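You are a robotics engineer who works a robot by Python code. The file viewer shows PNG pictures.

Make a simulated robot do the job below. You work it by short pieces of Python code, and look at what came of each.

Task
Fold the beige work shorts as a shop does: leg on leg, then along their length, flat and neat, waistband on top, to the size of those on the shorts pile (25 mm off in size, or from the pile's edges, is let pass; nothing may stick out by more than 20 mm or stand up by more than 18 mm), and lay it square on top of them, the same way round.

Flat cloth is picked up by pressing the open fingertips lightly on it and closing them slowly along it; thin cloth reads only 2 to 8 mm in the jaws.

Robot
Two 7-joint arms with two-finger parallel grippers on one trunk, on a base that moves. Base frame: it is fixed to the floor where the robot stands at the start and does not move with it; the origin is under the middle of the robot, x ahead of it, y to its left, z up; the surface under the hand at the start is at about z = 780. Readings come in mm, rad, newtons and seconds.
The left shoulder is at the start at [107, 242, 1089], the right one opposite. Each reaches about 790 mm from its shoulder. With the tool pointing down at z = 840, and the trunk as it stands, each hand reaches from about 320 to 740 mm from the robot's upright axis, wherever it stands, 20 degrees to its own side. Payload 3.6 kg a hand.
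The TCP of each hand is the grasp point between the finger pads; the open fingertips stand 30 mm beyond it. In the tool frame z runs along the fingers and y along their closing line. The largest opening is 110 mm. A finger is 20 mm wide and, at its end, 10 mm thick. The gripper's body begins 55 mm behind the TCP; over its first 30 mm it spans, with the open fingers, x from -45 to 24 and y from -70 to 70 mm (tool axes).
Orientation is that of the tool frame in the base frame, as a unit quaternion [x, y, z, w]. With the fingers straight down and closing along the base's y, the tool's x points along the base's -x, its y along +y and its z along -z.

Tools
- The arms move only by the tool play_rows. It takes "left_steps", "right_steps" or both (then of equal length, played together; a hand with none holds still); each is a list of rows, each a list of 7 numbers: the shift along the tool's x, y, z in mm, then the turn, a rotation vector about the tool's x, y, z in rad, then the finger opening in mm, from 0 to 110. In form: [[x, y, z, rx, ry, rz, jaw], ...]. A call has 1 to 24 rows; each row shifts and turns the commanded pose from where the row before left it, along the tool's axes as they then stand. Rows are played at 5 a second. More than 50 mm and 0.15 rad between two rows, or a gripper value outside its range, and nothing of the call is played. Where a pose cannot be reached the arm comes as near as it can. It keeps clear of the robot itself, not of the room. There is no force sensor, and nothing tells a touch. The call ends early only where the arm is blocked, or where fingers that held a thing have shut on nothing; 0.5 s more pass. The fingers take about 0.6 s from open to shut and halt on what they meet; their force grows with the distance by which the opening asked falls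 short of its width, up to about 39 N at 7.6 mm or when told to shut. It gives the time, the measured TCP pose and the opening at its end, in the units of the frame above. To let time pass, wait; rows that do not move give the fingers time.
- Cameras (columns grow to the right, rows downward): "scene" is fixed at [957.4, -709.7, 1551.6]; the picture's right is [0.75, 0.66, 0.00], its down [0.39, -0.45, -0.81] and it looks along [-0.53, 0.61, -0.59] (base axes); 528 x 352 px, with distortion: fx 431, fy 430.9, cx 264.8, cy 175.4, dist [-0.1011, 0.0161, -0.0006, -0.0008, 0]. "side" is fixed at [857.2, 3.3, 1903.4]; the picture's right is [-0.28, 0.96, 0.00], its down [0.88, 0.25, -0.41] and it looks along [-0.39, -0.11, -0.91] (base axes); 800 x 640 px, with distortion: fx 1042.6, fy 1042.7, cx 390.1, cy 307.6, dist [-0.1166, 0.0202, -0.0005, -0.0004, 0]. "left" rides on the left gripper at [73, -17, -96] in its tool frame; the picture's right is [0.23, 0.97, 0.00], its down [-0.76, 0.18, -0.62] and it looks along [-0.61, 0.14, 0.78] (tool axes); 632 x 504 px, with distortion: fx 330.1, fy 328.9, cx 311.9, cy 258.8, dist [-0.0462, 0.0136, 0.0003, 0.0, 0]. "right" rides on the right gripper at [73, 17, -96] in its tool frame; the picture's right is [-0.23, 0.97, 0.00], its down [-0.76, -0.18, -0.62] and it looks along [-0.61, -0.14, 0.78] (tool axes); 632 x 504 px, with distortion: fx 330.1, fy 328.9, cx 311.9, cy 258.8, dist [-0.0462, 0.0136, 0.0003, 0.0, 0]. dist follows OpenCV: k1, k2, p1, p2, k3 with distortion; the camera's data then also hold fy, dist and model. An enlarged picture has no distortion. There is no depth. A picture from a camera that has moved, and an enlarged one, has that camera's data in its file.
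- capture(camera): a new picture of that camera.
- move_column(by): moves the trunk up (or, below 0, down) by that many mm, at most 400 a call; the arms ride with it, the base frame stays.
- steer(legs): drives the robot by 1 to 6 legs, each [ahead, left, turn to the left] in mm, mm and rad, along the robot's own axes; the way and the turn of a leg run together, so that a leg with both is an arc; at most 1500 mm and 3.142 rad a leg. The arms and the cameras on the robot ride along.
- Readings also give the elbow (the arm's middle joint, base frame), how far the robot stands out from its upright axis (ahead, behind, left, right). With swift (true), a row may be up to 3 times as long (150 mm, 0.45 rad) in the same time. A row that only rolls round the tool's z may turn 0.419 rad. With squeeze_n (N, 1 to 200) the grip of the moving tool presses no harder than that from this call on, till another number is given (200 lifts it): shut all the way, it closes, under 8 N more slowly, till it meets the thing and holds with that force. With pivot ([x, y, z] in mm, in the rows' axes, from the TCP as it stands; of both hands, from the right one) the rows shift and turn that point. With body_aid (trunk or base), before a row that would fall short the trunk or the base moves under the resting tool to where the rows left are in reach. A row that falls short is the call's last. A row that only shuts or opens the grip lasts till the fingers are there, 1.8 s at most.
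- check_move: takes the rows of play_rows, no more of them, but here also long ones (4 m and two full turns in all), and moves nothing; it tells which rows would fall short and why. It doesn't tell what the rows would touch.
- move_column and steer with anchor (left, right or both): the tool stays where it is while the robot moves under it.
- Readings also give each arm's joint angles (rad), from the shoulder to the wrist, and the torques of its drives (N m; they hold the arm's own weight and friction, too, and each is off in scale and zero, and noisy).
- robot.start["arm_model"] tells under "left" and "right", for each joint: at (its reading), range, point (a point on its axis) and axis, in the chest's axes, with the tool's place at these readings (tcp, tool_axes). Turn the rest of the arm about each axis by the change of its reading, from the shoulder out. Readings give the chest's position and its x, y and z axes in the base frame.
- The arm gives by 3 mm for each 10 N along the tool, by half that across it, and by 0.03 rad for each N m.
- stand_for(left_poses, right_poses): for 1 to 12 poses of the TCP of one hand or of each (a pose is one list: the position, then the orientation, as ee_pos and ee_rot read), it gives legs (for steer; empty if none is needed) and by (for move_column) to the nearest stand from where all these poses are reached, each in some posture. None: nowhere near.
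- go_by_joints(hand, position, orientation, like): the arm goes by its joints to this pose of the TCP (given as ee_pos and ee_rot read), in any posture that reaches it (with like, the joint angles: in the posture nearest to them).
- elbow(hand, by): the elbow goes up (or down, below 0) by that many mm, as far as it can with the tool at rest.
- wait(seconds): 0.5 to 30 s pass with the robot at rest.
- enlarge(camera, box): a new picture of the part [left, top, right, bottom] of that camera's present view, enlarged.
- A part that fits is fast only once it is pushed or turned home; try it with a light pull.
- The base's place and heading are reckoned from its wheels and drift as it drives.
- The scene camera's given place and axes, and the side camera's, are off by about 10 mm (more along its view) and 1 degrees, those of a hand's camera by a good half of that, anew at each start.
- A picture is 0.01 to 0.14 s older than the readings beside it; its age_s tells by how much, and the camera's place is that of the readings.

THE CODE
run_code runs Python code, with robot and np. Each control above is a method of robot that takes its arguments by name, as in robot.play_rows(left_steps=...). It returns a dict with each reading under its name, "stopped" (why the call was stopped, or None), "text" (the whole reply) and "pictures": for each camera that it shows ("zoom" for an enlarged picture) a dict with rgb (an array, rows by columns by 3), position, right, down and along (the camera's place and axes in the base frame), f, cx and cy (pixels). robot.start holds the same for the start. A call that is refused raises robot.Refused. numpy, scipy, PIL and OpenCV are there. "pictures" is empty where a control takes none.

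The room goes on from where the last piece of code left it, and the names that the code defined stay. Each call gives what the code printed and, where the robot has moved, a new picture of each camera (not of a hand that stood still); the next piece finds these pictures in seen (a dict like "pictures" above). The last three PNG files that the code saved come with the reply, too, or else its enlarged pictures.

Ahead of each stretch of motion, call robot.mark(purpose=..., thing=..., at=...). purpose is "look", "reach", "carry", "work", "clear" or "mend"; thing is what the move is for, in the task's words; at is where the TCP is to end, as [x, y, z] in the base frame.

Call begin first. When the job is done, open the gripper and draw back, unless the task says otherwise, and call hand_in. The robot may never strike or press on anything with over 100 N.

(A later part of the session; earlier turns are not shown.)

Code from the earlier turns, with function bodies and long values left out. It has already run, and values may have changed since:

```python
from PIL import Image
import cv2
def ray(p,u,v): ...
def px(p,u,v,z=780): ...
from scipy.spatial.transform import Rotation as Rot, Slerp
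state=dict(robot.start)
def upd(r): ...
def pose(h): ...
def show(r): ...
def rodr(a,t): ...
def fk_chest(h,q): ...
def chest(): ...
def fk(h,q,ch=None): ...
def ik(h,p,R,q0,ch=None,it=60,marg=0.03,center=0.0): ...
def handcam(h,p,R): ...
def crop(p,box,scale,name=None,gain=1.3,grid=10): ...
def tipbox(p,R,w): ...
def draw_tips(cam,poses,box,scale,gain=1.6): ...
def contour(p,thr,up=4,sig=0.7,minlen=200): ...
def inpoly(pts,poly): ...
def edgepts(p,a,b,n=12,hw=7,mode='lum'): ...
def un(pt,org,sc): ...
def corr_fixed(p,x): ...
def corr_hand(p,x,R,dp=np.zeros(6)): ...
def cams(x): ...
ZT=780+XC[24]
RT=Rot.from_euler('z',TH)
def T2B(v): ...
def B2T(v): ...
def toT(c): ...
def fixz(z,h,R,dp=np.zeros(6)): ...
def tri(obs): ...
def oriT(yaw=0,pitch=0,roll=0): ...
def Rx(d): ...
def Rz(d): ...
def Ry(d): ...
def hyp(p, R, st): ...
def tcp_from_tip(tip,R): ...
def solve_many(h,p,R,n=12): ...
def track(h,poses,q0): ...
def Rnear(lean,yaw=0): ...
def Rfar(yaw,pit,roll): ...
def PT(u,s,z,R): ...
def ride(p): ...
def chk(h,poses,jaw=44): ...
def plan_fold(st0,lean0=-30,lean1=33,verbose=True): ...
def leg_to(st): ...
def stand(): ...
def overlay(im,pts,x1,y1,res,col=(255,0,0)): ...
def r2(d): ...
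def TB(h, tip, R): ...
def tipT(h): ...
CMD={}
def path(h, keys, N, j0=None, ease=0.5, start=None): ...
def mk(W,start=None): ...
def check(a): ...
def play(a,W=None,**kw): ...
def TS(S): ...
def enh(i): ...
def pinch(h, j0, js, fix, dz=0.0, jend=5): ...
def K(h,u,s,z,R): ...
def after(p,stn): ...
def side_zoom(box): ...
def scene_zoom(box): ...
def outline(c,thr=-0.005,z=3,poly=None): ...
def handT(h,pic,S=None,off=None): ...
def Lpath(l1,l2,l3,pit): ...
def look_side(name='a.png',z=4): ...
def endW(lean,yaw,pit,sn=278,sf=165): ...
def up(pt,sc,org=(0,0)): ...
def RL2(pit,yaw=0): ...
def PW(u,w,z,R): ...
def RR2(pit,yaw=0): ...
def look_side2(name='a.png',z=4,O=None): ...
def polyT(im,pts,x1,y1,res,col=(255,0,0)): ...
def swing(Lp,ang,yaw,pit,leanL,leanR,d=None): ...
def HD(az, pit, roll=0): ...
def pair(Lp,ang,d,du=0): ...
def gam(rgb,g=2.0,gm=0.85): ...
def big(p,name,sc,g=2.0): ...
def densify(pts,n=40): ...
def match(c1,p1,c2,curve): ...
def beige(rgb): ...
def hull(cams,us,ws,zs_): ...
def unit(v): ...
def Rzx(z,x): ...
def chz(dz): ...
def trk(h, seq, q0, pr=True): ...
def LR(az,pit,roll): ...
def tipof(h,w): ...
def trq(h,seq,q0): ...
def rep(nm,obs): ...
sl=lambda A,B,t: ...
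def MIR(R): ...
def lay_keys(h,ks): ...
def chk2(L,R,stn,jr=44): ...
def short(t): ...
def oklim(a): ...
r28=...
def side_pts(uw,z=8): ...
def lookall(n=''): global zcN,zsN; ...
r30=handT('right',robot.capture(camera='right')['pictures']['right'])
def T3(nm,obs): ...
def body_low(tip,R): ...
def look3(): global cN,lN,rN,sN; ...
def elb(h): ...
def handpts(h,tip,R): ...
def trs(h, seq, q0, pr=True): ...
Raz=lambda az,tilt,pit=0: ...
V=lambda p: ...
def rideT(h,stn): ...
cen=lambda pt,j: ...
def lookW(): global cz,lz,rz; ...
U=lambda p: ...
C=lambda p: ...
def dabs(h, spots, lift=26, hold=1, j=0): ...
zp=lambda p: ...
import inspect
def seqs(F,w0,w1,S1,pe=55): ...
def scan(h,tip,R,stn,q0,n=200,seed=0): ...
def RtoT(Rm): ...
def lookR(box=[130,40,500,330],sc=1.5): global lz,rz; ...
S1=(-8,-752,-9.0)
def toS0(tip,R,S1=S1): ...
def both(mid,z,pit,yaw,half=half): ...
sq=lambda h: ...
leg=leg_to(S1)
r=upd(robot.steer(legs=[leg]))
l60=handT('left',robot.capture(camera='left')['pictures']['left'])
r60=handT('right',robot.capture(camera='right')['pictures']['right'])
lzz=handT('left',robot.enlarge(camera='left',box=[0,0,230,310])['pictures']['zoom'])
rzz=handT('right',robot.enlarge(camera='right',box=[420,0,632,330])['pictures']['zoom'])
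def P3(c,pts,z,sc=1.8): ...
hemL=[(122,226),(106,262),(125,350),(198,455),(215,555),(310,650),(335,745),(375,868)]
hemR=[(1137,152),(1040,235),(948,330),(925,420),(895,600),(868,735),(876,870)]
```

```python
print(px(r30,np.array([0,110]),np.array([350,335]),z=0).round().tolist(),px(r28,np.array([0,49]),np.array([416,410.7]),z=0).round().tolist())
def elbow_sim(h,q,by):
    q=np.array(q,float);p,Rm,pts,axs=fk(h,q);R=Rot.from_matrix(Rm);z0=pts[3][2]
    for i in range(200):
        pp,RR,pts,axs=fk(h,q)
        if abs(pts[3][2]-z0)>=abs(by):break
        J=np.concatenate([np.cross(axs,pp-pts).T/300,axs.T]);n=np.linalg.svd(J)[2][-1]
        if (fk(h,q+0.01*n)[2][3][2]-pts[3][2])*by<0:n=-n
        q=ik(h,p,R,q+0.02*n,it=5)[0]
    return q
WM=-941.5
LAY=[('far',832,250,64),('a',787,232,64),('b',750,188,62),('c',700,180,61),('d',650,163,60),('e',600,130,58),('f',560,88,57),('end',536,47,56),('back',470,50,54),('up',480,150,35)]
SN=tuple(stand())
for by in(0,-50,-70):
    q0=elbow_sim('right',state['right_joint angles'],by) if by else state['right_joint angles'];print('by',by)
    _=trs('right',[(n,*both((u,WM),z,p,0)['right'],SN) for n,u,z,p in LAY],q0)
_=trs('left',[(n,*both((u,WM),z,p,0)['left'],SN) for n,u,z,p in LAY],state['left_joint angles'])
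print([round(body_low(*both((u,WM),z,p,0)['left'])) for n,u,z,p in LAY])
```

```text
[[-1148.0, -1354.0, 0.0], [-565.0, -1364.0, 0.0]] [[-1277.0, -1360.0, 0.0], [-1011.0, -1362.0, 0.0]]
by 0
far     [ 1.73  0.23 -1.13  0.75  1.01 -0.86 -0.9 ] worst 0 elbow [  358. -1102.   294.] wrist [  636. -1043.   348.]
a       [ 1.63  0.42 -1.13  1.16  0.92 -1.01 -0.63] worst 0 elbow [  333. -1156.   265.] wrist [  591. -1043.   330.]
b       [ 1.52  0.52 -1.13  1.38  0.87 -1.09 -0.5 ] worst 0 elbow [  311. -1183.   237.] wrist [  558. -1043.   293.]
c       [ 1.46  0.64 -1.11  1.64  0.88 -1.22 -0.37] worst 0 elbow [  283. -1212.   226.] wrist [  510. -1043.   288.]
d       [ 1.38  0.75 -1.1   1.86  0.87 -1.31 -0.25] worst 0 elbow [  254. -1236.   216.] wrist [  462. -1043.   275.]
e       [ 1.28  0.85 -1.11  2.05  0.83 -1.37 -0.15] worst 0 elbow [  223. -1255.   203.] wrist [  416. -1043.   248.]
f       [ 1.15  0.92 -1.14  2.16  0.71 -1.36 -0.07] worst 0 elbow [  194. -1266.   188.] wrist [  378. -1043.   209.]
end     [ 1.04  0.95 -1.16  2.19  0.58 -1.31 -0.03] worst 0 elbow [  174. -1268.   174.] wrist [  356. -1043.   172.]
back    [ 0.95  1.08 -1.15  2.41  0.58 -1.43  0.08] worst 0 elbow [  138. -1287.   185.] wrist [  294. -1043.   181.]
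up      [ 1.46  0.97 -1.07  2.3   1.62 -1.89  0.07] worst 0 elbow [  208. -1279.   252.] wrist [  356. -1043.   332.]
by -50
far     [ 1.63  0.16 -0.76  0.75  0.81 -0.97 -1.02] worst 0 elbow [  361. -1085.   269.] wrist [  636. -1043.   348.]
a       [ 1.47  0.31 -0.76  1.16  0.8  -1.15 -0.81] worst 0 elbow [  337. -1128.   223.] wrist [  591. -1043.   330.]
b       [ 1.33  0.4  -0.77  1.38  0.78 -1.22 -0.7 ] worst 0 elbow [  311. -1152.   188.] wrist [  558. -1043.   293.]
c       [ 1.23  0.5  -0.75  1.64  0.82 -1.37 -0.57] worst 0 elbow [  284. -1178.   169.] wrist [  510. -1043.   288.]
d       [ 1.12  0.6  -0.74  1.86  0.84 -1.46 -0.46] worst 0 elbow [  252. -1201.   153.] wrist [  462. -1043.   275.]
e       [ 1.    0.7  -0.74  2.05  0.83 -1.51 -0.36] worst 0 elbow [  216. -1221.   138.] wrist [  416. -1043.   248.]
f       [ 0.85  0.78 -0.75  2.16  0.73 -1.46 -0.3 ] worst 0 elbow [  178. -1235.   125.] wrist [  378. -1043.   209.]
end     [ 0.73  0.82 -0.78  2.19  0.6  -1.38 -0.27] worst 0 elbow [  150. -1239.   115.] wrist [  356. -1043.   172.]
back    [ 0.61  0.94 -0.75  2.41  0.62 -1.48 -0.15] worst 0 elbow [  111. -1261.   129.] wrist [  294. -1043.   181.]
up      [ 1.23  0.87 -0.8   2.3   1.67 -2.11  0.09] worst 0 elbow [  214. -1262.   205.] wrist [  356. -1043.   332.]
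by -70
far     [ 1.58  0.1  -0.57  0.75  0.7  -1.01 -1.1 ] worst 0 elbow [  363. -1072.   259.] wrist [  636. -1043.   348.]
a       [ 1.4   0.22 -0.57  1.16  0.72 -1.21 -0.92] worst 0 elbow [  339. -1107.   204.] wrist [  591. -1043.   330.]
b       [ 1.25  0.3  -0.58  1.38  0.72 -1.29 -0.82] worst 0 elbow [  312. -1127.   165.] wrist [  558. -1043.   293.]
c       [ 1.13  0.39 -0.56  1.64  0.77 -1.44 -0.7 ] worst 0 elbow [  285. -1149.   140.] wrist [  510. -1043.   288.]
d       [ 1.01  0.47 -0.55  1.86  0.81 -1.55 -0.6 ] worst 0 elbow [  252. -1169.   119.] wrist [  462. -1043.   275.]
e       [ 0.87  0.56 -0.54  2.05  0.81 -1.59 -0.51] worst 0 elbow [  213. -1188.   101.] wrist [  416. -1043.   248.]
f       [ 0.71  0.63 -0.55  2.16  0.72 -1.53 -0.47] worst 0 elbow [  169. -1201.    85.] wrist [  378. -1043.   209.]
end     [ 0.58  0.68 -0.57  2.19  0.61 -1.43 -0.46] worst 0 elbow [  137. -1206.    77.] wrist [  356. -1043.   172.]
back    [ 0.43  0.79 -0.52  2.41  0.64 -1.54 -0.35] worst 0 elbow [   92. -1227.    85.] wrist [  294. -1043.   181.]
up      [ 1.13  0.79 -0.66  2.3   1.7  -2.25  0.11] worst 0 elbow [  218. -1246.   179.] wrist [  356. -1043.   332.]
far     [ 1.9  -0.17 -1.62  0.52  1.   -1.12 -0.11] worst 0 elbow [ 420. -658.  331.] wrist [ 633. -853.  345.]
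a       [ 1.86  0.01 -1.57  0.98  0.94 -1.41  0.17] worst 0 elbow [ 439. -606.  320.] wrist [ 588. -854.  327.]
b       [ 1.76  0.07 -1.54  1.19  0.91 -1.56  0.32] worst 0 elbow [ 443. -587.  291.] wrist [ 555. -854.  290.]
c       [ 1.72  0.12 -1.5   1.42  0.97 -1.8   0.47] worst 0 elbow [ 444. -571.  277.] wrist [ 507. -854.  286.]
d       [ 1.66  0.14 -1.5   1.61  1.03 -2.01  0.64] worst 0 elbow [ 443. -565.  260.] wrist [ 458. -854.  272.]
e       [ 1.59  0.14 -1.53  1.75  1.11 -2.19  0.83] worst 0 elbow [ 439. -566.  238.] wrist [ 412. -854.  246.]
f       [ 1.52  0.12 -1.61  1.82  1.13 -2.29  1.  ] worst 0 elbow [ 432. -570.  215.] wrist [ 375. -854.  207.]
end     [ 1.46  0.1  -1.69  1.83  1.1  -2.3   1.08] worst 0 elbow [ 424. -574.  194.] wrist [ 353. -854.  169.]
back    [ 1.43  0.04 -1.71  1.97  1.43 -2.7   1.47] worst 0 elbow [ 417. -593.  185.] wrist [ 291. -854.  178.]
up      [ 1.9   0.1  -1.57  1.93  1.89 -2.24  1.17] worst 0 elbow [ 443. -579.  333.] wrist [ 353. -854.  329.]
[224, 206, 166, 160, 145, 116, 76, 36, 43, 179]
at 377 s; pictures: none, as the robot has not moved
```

```python
robot.mark(purpose='carry',thing='beige work shorts',at=[float(x) for x in TB('left',*both((536,WM),47,56,0)['left'])[0]])
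r=upd(robot.elbow(hand='right',by=-60));print(r['stopped'],elb('right').round(),r['right_joint angles'],tipT('right').round(1),r['right_width'],r['stands out'])
CMD['right']=pose('right')
HALF=96.0
def laypath(keys,N,ease=0.7,jaw=0):
    W={}
    for h in('left','right'):
        W[h]=path(h,[(t,*TB(h,*both((u,wm),z,p,yaw,HALF)[h]),jaw) for t,u,wm,z,p,yaw in keys],N,j0=jaw,ease=ease,start=CMD[h])
    return W
W=laypath([(0.25,810,WM,292,62,0),(0.45,830,WM,262,64,0),(0.6,820,WM,243,64,0),(0.8,788,WM,229,64,0),(1,768,WM,208,63,0)],18,ease=0.4)
a=mk(W,CMD);print([tipof('left',l)[[0,2]].round().tolist() for l in W['left']])
def look2(sc=1.7):
    global lF,rF
    lF=handT('left',robot.capture(camera='left')['pictures']['left']);rF=handT('right',robot.capture(camera='right')['pictures']['right'])
    for c,n in((lF,'a.png'),(rF,'b.png')):
        Image.fromarray(cv2.resize(gam(c['rgb'][:400],2.0),None,fx=sc,fy=sc,interpolation=cv2.INTER_CUBIC)).save(n)
if r['stopped'] is None and oklim(a) and check(a):
    r=play(a,W);print(elb('left').round(),elb('right').round(),r['stands out'])
    look2()
```

```text
None [  348. -1119.   258.] [1.574, 0.255, -0.609, 1.185, 0.949, -1.491, -0.81] [  764.5 -1039.1   307.8] 8.1 [820.0, 300.0, 300.0, 380.0]
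left 18 max step 12.7 0.013
right 18 max step 12.7 0.013
[[770.0, 307.0], [778.0, 305.0], [788.0, 303.0], [798.0, 299.0], [808.0, 293.0], [818.0, 285.0], [825.0, 276.0], [830.0, 265.0], [829.0, 255.0], [824.0, 246.0], [815.0, 240.0], [804.0, 236.0], [794.0, 232.0], [785.0, 227.0], [779.0, 222.0], [774.0, 217.0], [771.0, 212.0], [768.0, 208.0]]
every row is in reach
stopped None t 382.5 chest [264.5, -725.4, 1094.0]
left tip [ 767.8 -846.9  207.8] width 8.3 q [1.936, 0.033, -1.78, 1.1, 1.058, -1.391, 0.337] tau [26.31, 2.56, 3.75, -0.94, -0.83, -0.7, -0.08]
   off from aim [-0.2 -1.3 -0.1] [-0.001  0.004 -0.005]
right tip [  767.8 -1037.5   207.8] width 7.9 q [1.347, 0.309, -0.663, 1.288, 0.75, -1.227, -0.808] tau [20.13, 1.49, 5.04, 3.82, -0.57, 0.28, -0.12]
   off from aim [-0.2 -0.  -0.1] [-0.002  0.     0.002]
[ 439. -598.  339.] [  324. -1130.   190.] [820.0, 300.0, 300.0, 400.0]
at 383 s; pictures: scene, right, left, side, a.png, b.png
```

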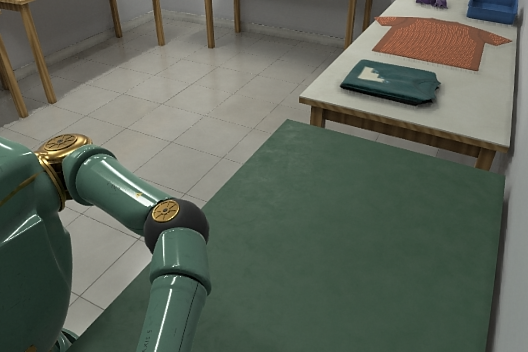

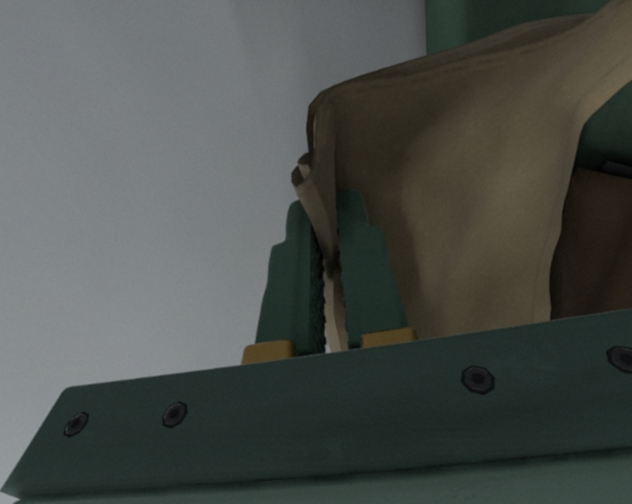

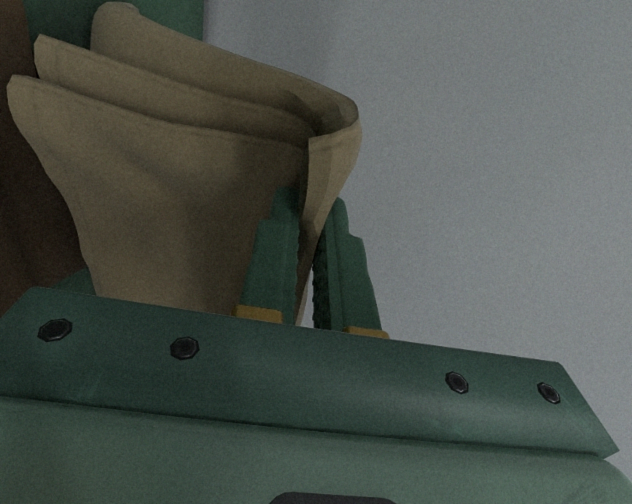

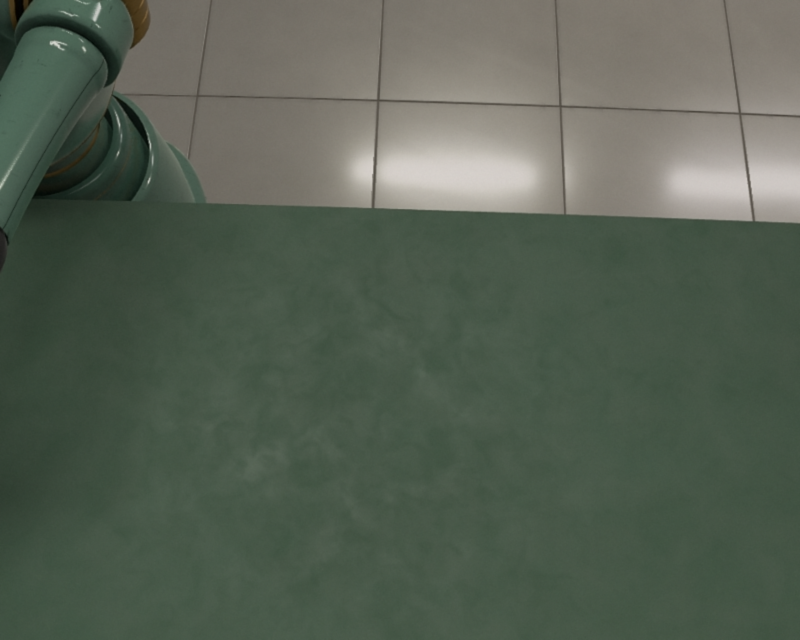

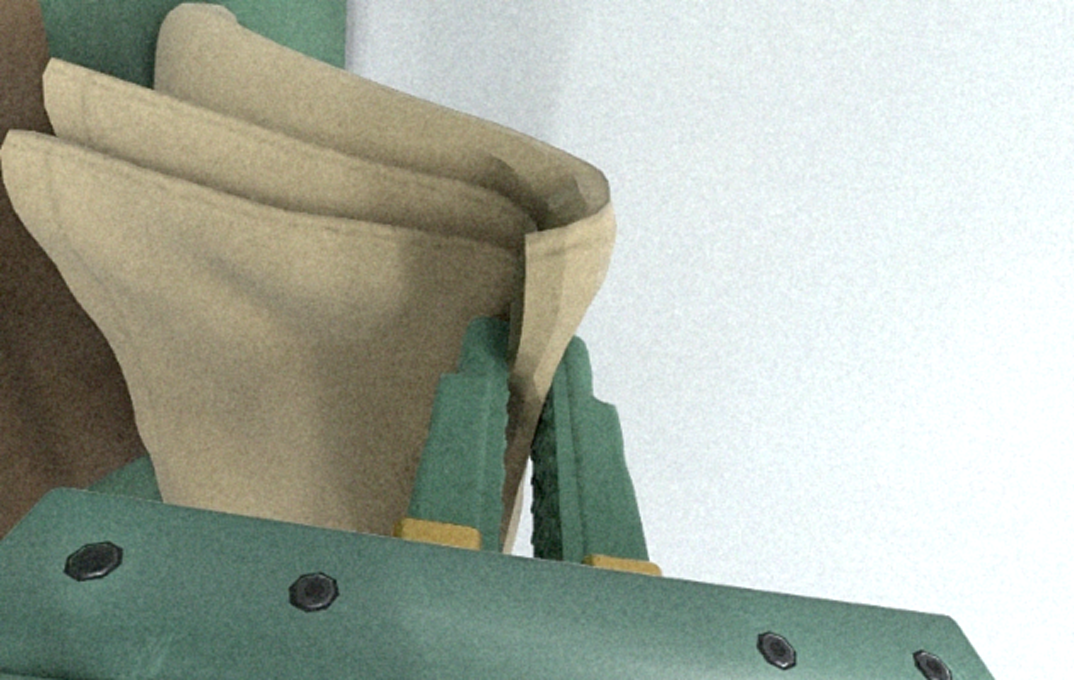

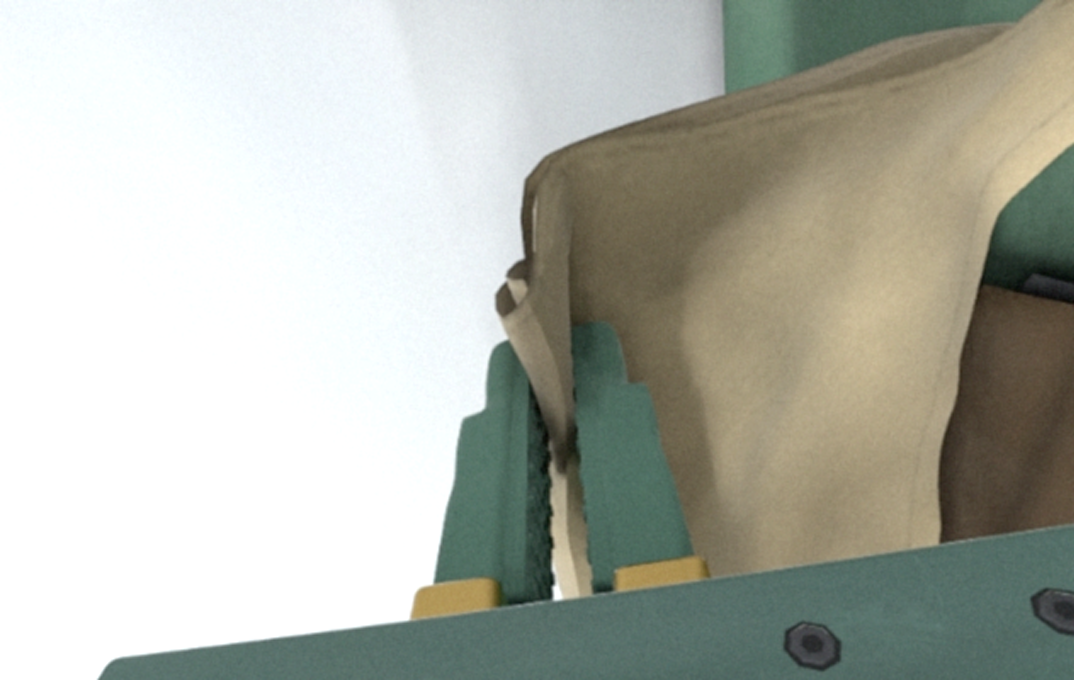

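```python
print('waist on table',P3(lF,[(155,85),(160,25),(185,4),(225,8)],3,1.7).tolist())
print('hem',P3(lF,[(52,60),(10,132),(15,210),(115,355),(160,495)],50,1.7).tolist(),P3(rF,[(1072,145),(998,215),(962,340),(938,450),(940,540)],50,1.7).tolist())
W=laypath([(0.3,764,WM,194,63,0),(0.6,748,WM,185,63,0),(1,712,WM,180,63,0)],9,ease=0.3)
a=mk(W,CMD);print([tipof('left',l)[[0,2]].round().tolist() for l in W['left']])
if oklim(a) and check(a):
    r=play(a,W);print(elb('left').round(),elb('right').round(),r['stands out'])
    look2()
```

```text
waist on table [[817.0, -834.0, 3.0], [823.0, -813.0, 3.0], [835.0, -805.0, 3.0], [854.0, -805.0, 3.0]]
hem [[756.0, -816.0, 50.0], [740.0, -834.0, 50.0], [735.0, -855.0, 50.0], [753.0, -914.0, 50.0], [756.0, -994.0, 50.0]] [[746.0, -1046.0, 50.0], [760.0, -1024.0, 50.0], [761.0, -977.0, 50.0], [759.0, -923.0, 50.0], [747.0, -874.0, 50.0]]
left 9 max step 10.5 0.0
right 9 max step 10.5 0.0
[[768.0, 204.0], [766.0, 199.0], [764.0, 194.0], [758.0, 189.0], [751.0, 186.0], [741.0, 183.0], [730.0, 182.0], [720.0, 181.0], [712.0, 180.0]]
every row is in reach
stopped None t 385.6 chest [264.3, -725.4, 1094.3]
left tip [ 711.8 -846.7  180. ] width 8.3 q [1.923, 0.096, -1.812, 1.386, 1.07, -1.599, 0.59] tau [23.51, 0.5, 4.75, -0.56, -0.68, -0.65, -0.18]
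   off from aim [-0.2 -1.2  0.1] [-0.     0.002 -0.003]
right tip [  711.9 -1037.4   180.2] width 7.9 q [1.162, 0.405, -0.62, 1.6, 0.733, -1.347, -0.691] tau [17.49, 1.92, 5.45, 4.22, -0.51, 0.42, -0.11]
   off from aim [-0.1  0.1  0.3] [-0.002  0.     0.002]
[ 442. -579.  335.] [  287. -1155.   148.] [770.0, 300.0, 310.0, 430.0]
at 386 s; pictures: scene, right, left, side, a.png, b.png
```

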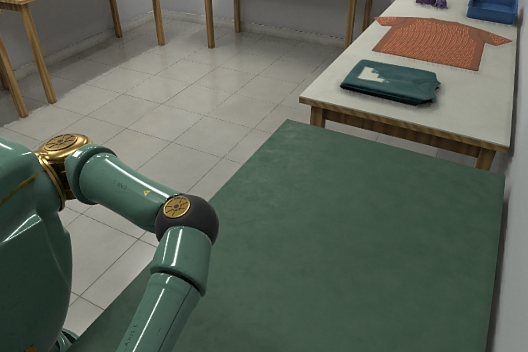

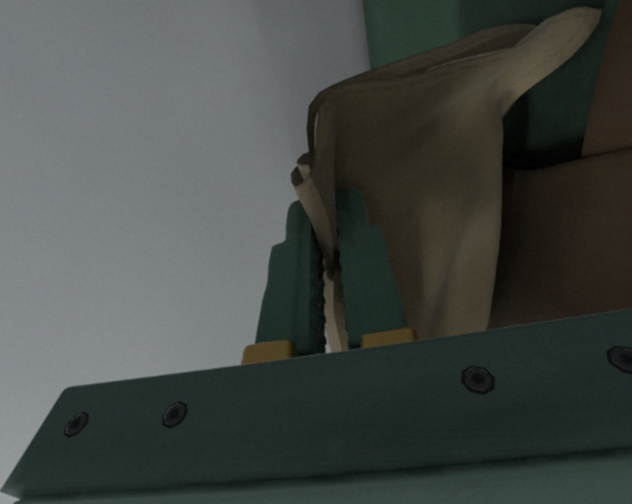

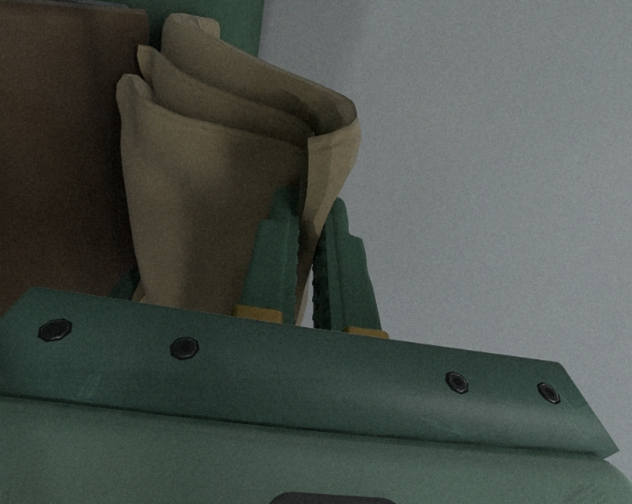

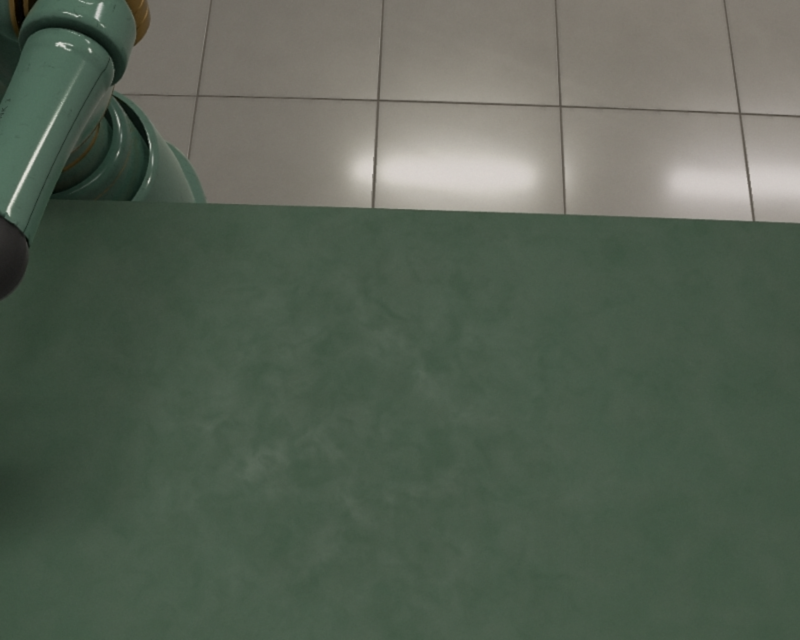

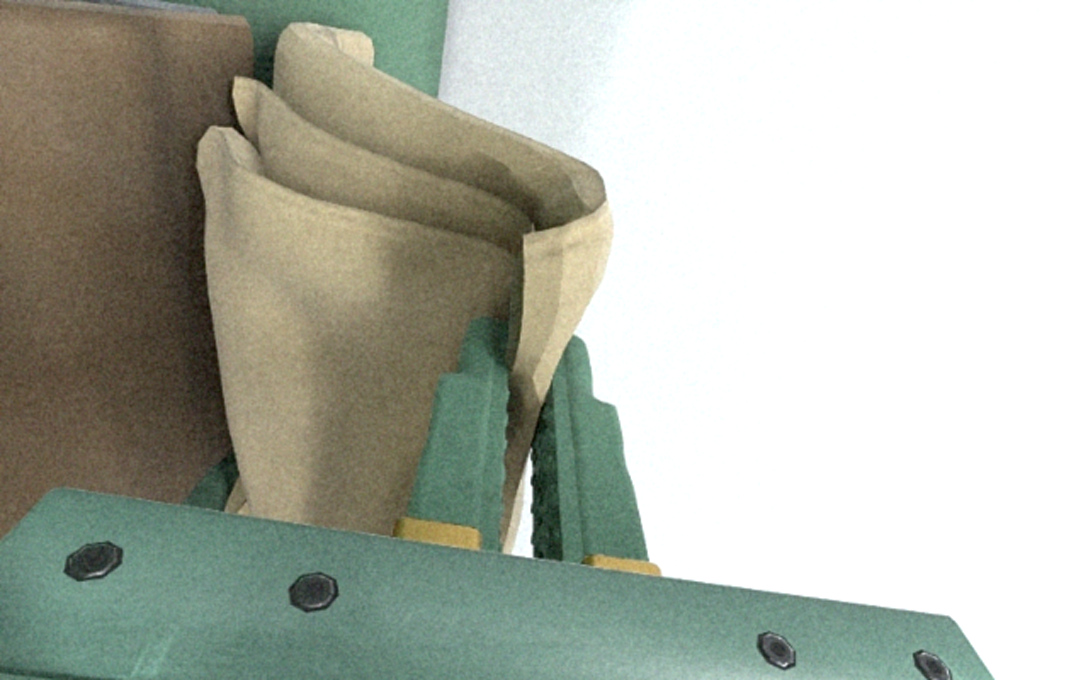

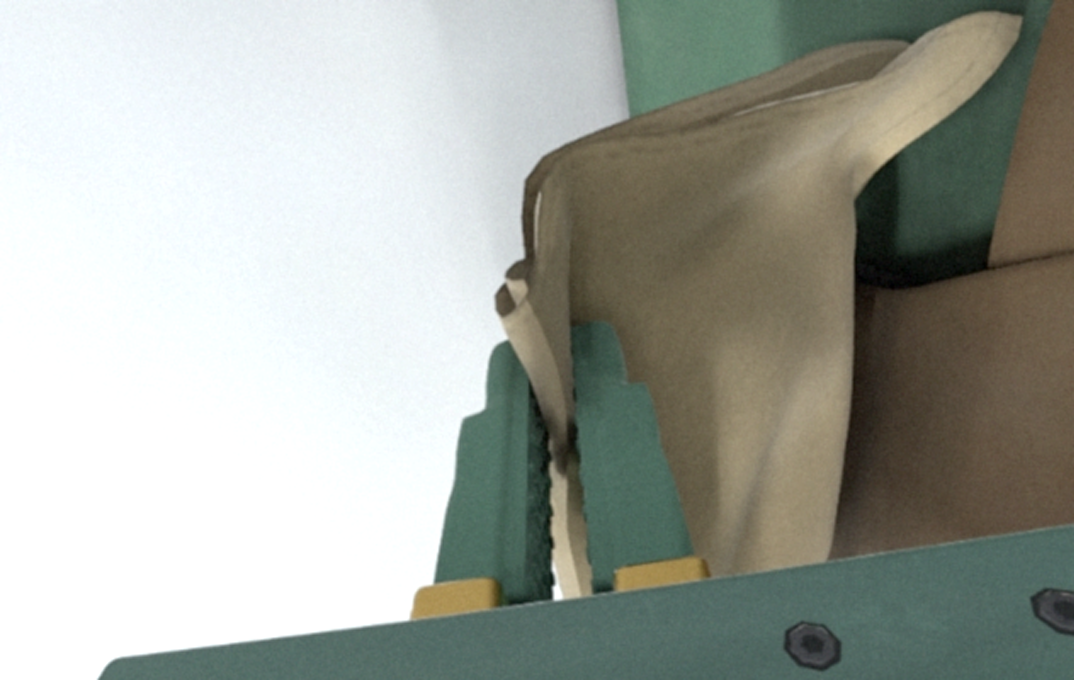

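```python
lzz=handT('left',robot.enlarge(camera='left',box=[70,0,270,160])['pictures']['zoom']);big(lzz,'a.png',1.6,2.2)
rzz=handT('right',robot.enlarge(camera='right',box=[420,0,632,190])['pictures']['zoom']);big(rzz,'b.png',1.6,2.2)
for z in(20,35,50,65): print(z,'corner',P3(rF,[(1020,18),(975,15),(857,195)],z,1.7).tolist(),'inner',P3(rF,[(905,45)],z,1.7).tolist())
print('pile hem',P3(rF,[(1050,2),(1020,110),(988,265),(1072,255),(880,288)],22,1.7).tolist())
print('left corners',P3(lF,[(213,127),(236,77),(208,250),(240,480)],33,1.7).tolist(),'pile',P3(lF,[(247,18),(120,6)],28,1.7).tolist(),'waist',P3(lF,[(290,25),(372,38)],3,1.7).tolist())
```

```text
20 corner [[713.0, -1077.0, 20.0], [726.0, -1079.0, 20.0], [758.0, -1022.0, 20.0]] inner [[746.0, -1072.0, 20.0]]
35 corner [[705.0, -1079.0, 35.0], [716.0, -1081.0, 35.0], [747.0, -1028.0, 35.0]] inner [[736.0, -1075.0, 35.0]]
50 corner [[697.0, -1082.0, 50.0], [707.0, -1083.0, 50.0], [735.0, -1035.0, 50.0]] inner [[725.0, -1078.0, 50.0]]
65 corner [[688.0, -1084.0, 65.0], [698.0, -1085.0, 65.0], [724.0, -1041.0, 65.0]] inner [[714.0, -1081.0, 65.0]]
pile hem [[706.0, -1080.0, 22.0], [706.0, -1054.0, 22.0], [704.0, -1007.0, 22.0], [682.0, -1016.0, 22.0], [742.0, -987.0, 22.0]]
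left corners [[741.0, -832.0, 33.0], [753.0, -817.0, 33.0], [734.0, -876.0, 33.0], [736.0, -1002.0, 33.0]] pile [[763.0, -799.0, 28.0], [719.0, -800.0, 28.0]] waist [[807.0, -804.0, 3.0], [859.0, -805.0, 3.0]]
at 391 s; pictures: a.png, b.png
```

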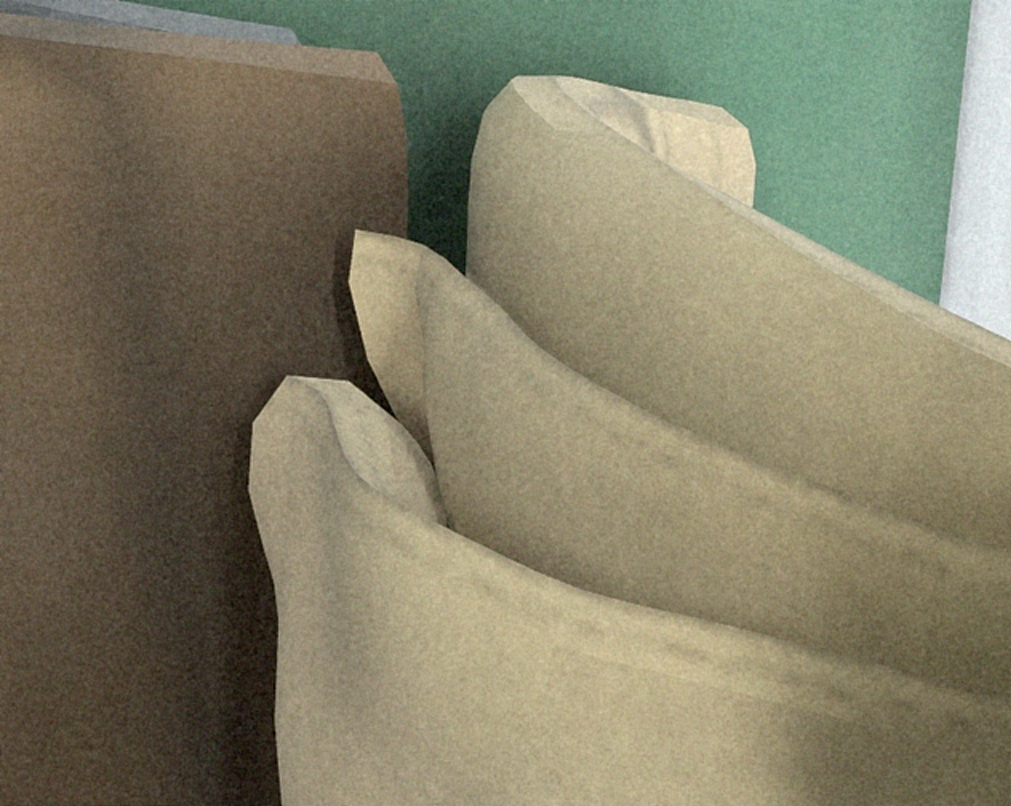

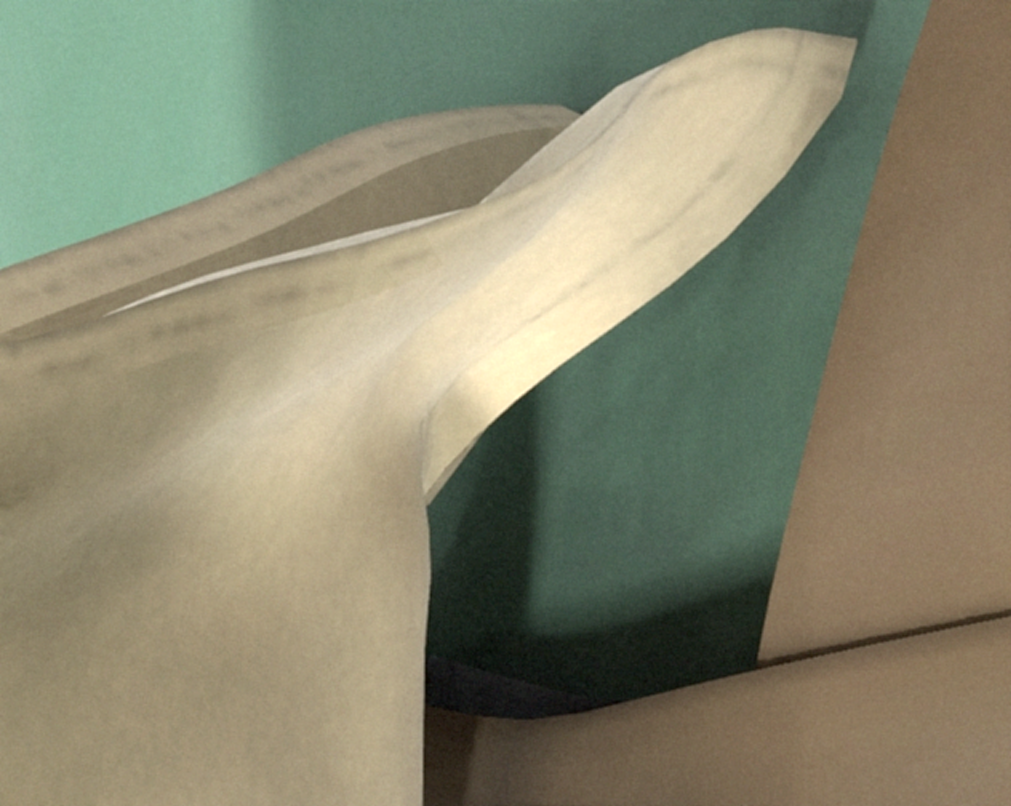

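```python
W=laypath([(0.35,670,WM,174,62,0),(0.7,630,WM,152,61,0),(1,596,WM,122,60,0)],11,ease=0.4)
a=mk(W,CMD);print([tipof('left',l)[[0,2]].round().tolist() for l in W['left']])
if oklim(a) and check(a):
    r=play(a,W);print(elb('left').round(),elb('right').round(),r['stands out'])
    look2()
```

```text
left 11 max step 14.7 0.006
right 11 max step 14.7 0.006
[[704.0, 180.0], [695.0, 179.0], [684.0, 177.0], [672.0, 175.0], [659.0, 170.0], [646.0, 163.0], [634.0, 155.0], [622.0, 146.0], [612.0, 137.0], [603.0, 129.0], [596.0, 122.0]]
every row is in reach
stopped None t 397.6 chest [264.7, -725.4, 1093.6]
left tip [ 596.1 -846.3  122.3] width 8.3 q [1.868, 0.091, -1.861, 1.763, 1.227, -2.004, 1.033] tau [20.95, 1.17, 4.54, 0.71, -0.65, -0.75, -0.19]
   off from aim [ 0.1 -0.7  0.2] [ 0.005 -0.001 -0.004]
right tip [  596.1 -1037.3   122.6] width 7.9 q [0.838, 0.595, -0.574, 2.073, 0.733, -1.513, -0.487] tau [14.05, 2.55, 5.29, 3.25, -0.58, 0.23, -0.08]
   off from aim [0.1 0.2 0.5] [ 0.002 -0.004  0.   ]
[ 444. -581.  314.] [  202. -1196.    98.] [650.0, 300.0, 310.0, 480.0]
at 398 s; pictures: scene, right, left, side, a.png, b.png
```

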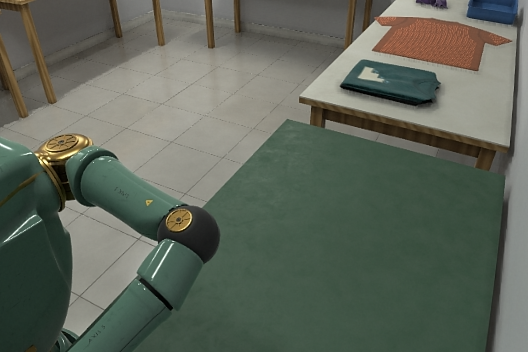

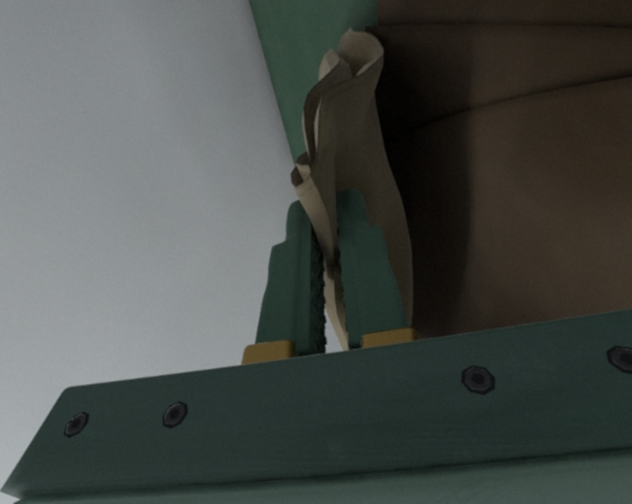

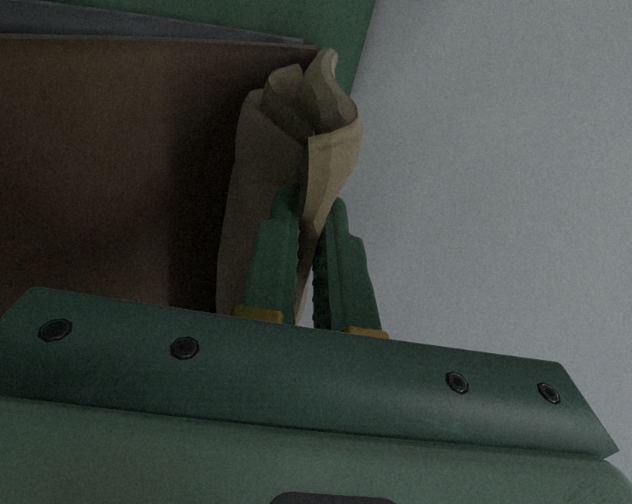

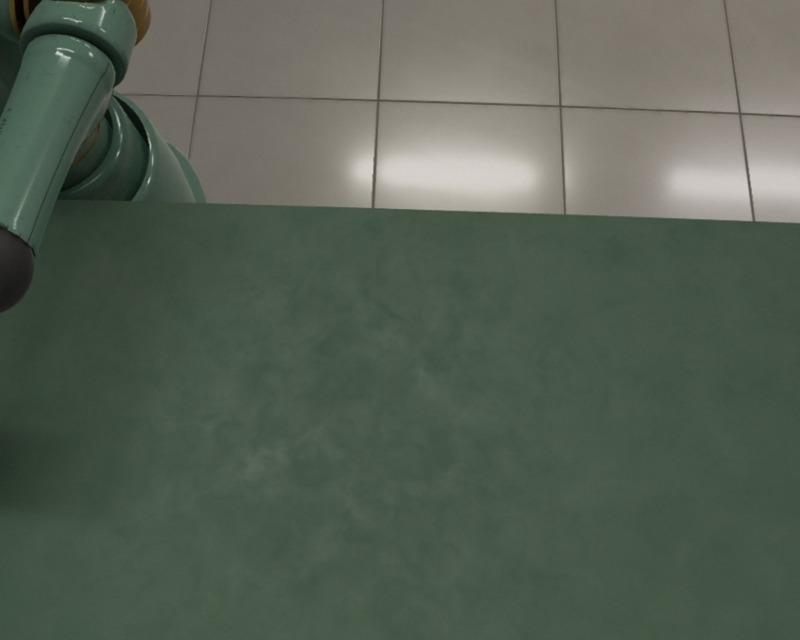

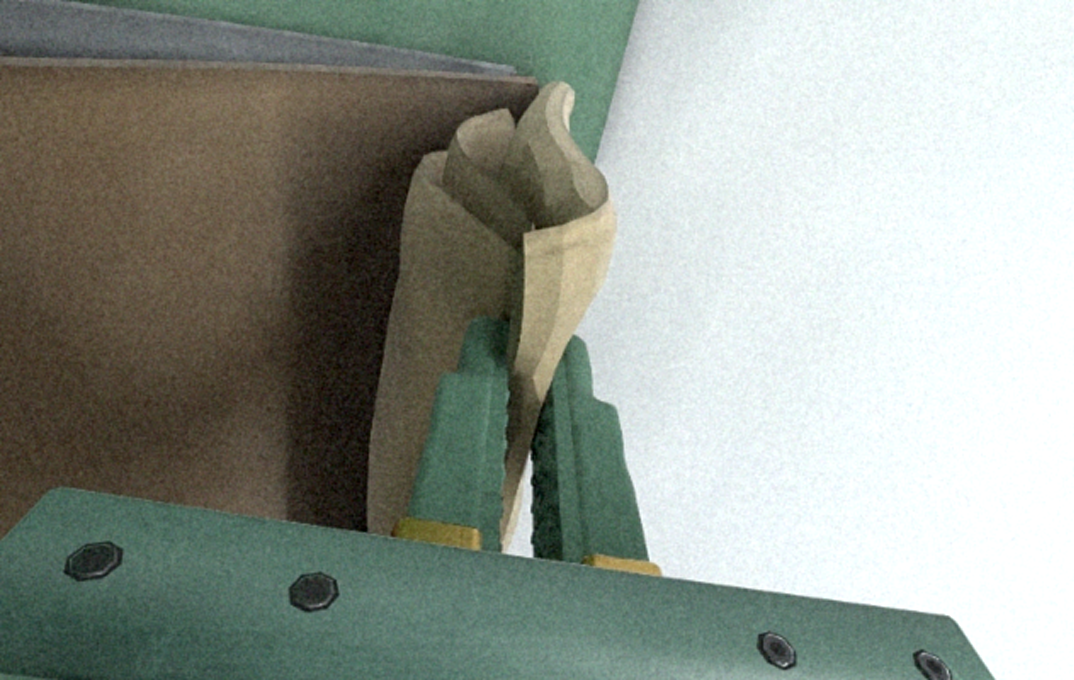

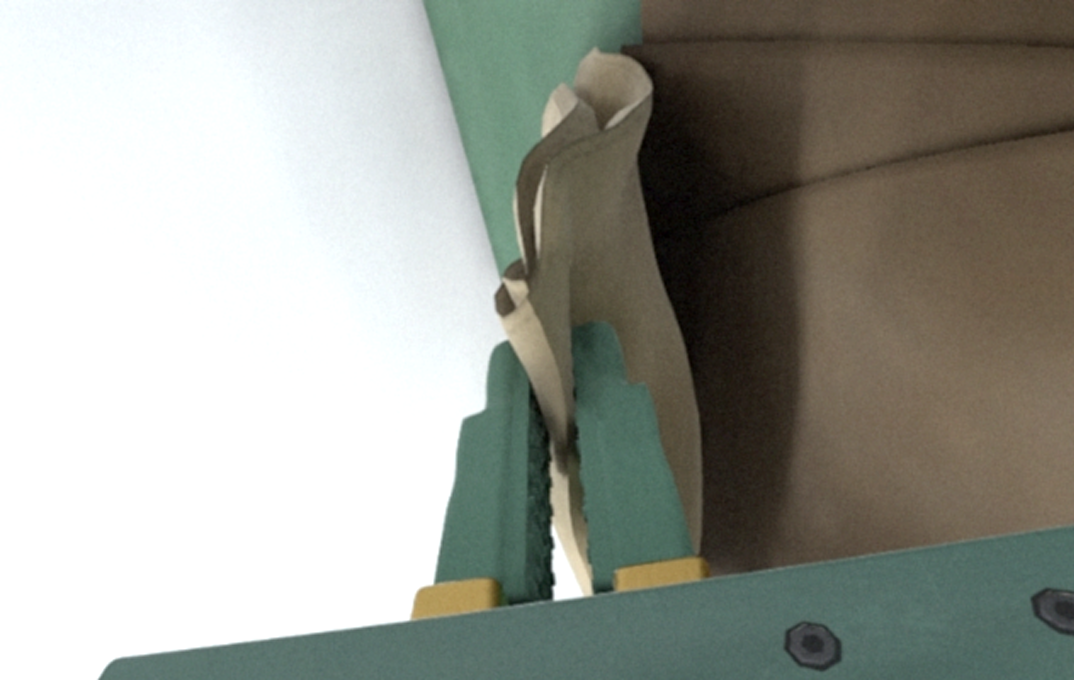

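```python
print('pile left brown',P3(lF,[(2,58),(250,64),(537,78)],30,1.7).tolist(),'grey',P3(lF,[(50,1),(300,37),(515,68)],13,1.7).tolist())
print('pile hem',P3(rF,[(622,45),(800,39),(1072,45),(641,2)],22,1.7).tolist(),'side',P3(rF,[(740,207),(900,162),(1072,130)],30,1.7).tolist())
for z in(30,40,50): print(z,'my left',P3(lF,[(562,82),(507,110),(422,155)],z,1.7).tolist(),'my right',P3(rF,[(595,48),(560,85)],z,1.7).tolist())
# fold ends: stereo with the earlier pose is not possible (they ride with the hand); use the finger plane
for h,c,pts in(('left',lF,[(607,195),(525,235)]),('right',rF,[(522,200),(498,300),(505,268)])):
    R=RT.inv()*pose(h)[1];t=tipT(h)+[0,0,ZT];n=R.apply([0,0,1])
    for d0 in(-30,-15,0,10):
        o=[]
        for p_ in pts:
            q=(np.array(p_)+.5)/1.7-.5;d=ray(c,q[0],q[1])[0];s=(d0+(t-c['position'])@n)/(d@n);o.append((np.array(c['position'])+d*s-t).round().tolist())
        print(h,d0,o)
print(lF['position'],rF['position'])
```

```text
pile left brown [[538.0, -802.0, 30.0], [591.0, -800.0, 30.0], [743.0, -799.0, 30.0]] grey [[557.0, -794.0, 13.0], [623.0, -796.0, 13.0], [751.0, -799.0, 13.0]]
pile hem [[693.0, -1090.0, 22.0], [613.0, -1086.0, 22.0], [550.0, -1080.0, 22.0], [679.0, -1102.0, 22.0]] side [[628.0, -1041.0, 30.0], [576.0, -1059.0, 30.0], [543.0, -1068.0, 30.0]]
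30 my left [[769.0, -800.0, 30.0], [722.0, -813.0, 30.0], [665.0, -828.0, 30.0]] my right [[699.0, -1091.0, 30.0], [729.0, -1080.0, 30.0]]
40 my left [[748.0, -798.0, 40.0], [705.0, -810.0, 40.0], [652.0, -824.0, 40.0]] my right [[684.0, -1093.0, 40.0], [712.0, -1082.0, 40.0]]
50 my left [[728.0, -796.0, 50.0], [687.0, -807.0, 50.0], [639.0, -820.0, 50.0]] my right [[669.0, -1094.0, 50.0], [695.0, -1084.0, 50.0]]
left -30 [[-25.0, 51.0, 17.0], [-31.0, 42.0, 7.0]]
left -15 [[-10.0, 48.0, 12.0], [-17.0, 37.0, 0.0]]
left 0 [[4.0, 45.0, 7.0], [-4.0, 32.0, -6.0]]
left 10 [[14.0, 42.0, 3.0], [5.0, 29.0, -11.0]]
right -30 [[-28.0, -49.0, 12.0], [-24.0, -34.0, 19.0], [-25.0, -39.0, 17.0]]
right -15 [[-14.0, -45.0, 6.0], [-9.0, -27.0, 14.0], [-11.0, -33.0, 11.0]]
right 0 [[-0.0, -41.0, -1.0], [5.0, -21.0, 9.0], [3.0, -28.0, 6.0]]
right 10 [[9.0, -38.0, -5.0], [14.0, -17.0, 5.0], [13.0, -24.0, 2.0]]
[ 479.351 -772.967  954.111] [  486.757 -1108.844   954.589]
at 398 s; pictures: none, as the robot has not moved
```

```python
W=laypath([(0.5,563,WM,88,59,0),(1,541,WM,53,58,0)],8,ease=0.6)
a=mk(W,CMD);print([tipof('left',l)[[0,2]].round().tolist() for l in W['left']])
if oklim(a) and check(a):
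    r=play(a,W);print(elb('left').round(),elb('right').round(),r['stands out'])
    look2()
```

```text
left 8 max step 14.8 0.006
right 8 max step 14.8 0.006
[[591.0, 117.0], [583.0, 109.0], [573.0, 99.0], [563.0, 88.0], [555.0, 77.0], [548.0, 66.0], [544.0, 58.0], [541.0, 53.0]]
every row is in reach
stopped None t 399.6 chest [264.5, -725.5, 1093.7]
left tip [ 540.9 -845.6   53.7] width 8.3 q [1.752, 0.023, -1.962, 1.827, 1.243, -2.135, 1.271] tau [17.82, -0.55, 4.28, 1.25, -0.55, -0.62, -0.13]
   off from aim [-0.1 -0.2  0.6] [ 0.006 -0.002 -0.   ]
right tip [  541.  -1037.2    53.8] width 7.9 q [0.595, 0.691, -0.588, 2.19, 0.574, -1.388, -0.443] tau [10.38, 3.38, 4.44, 4.22, -0.61, 0.11, -0.03]
   off from aim [-0.1  0.1  0.7] [ 0.004 -0.004  0.006]
[ 439. -600.  276.] [  137. -1210.    80.] [600.0, 300.0, 300.0, 510.0]
at 400 s; pictures: scene, right, left, side, a.png, b.png
```

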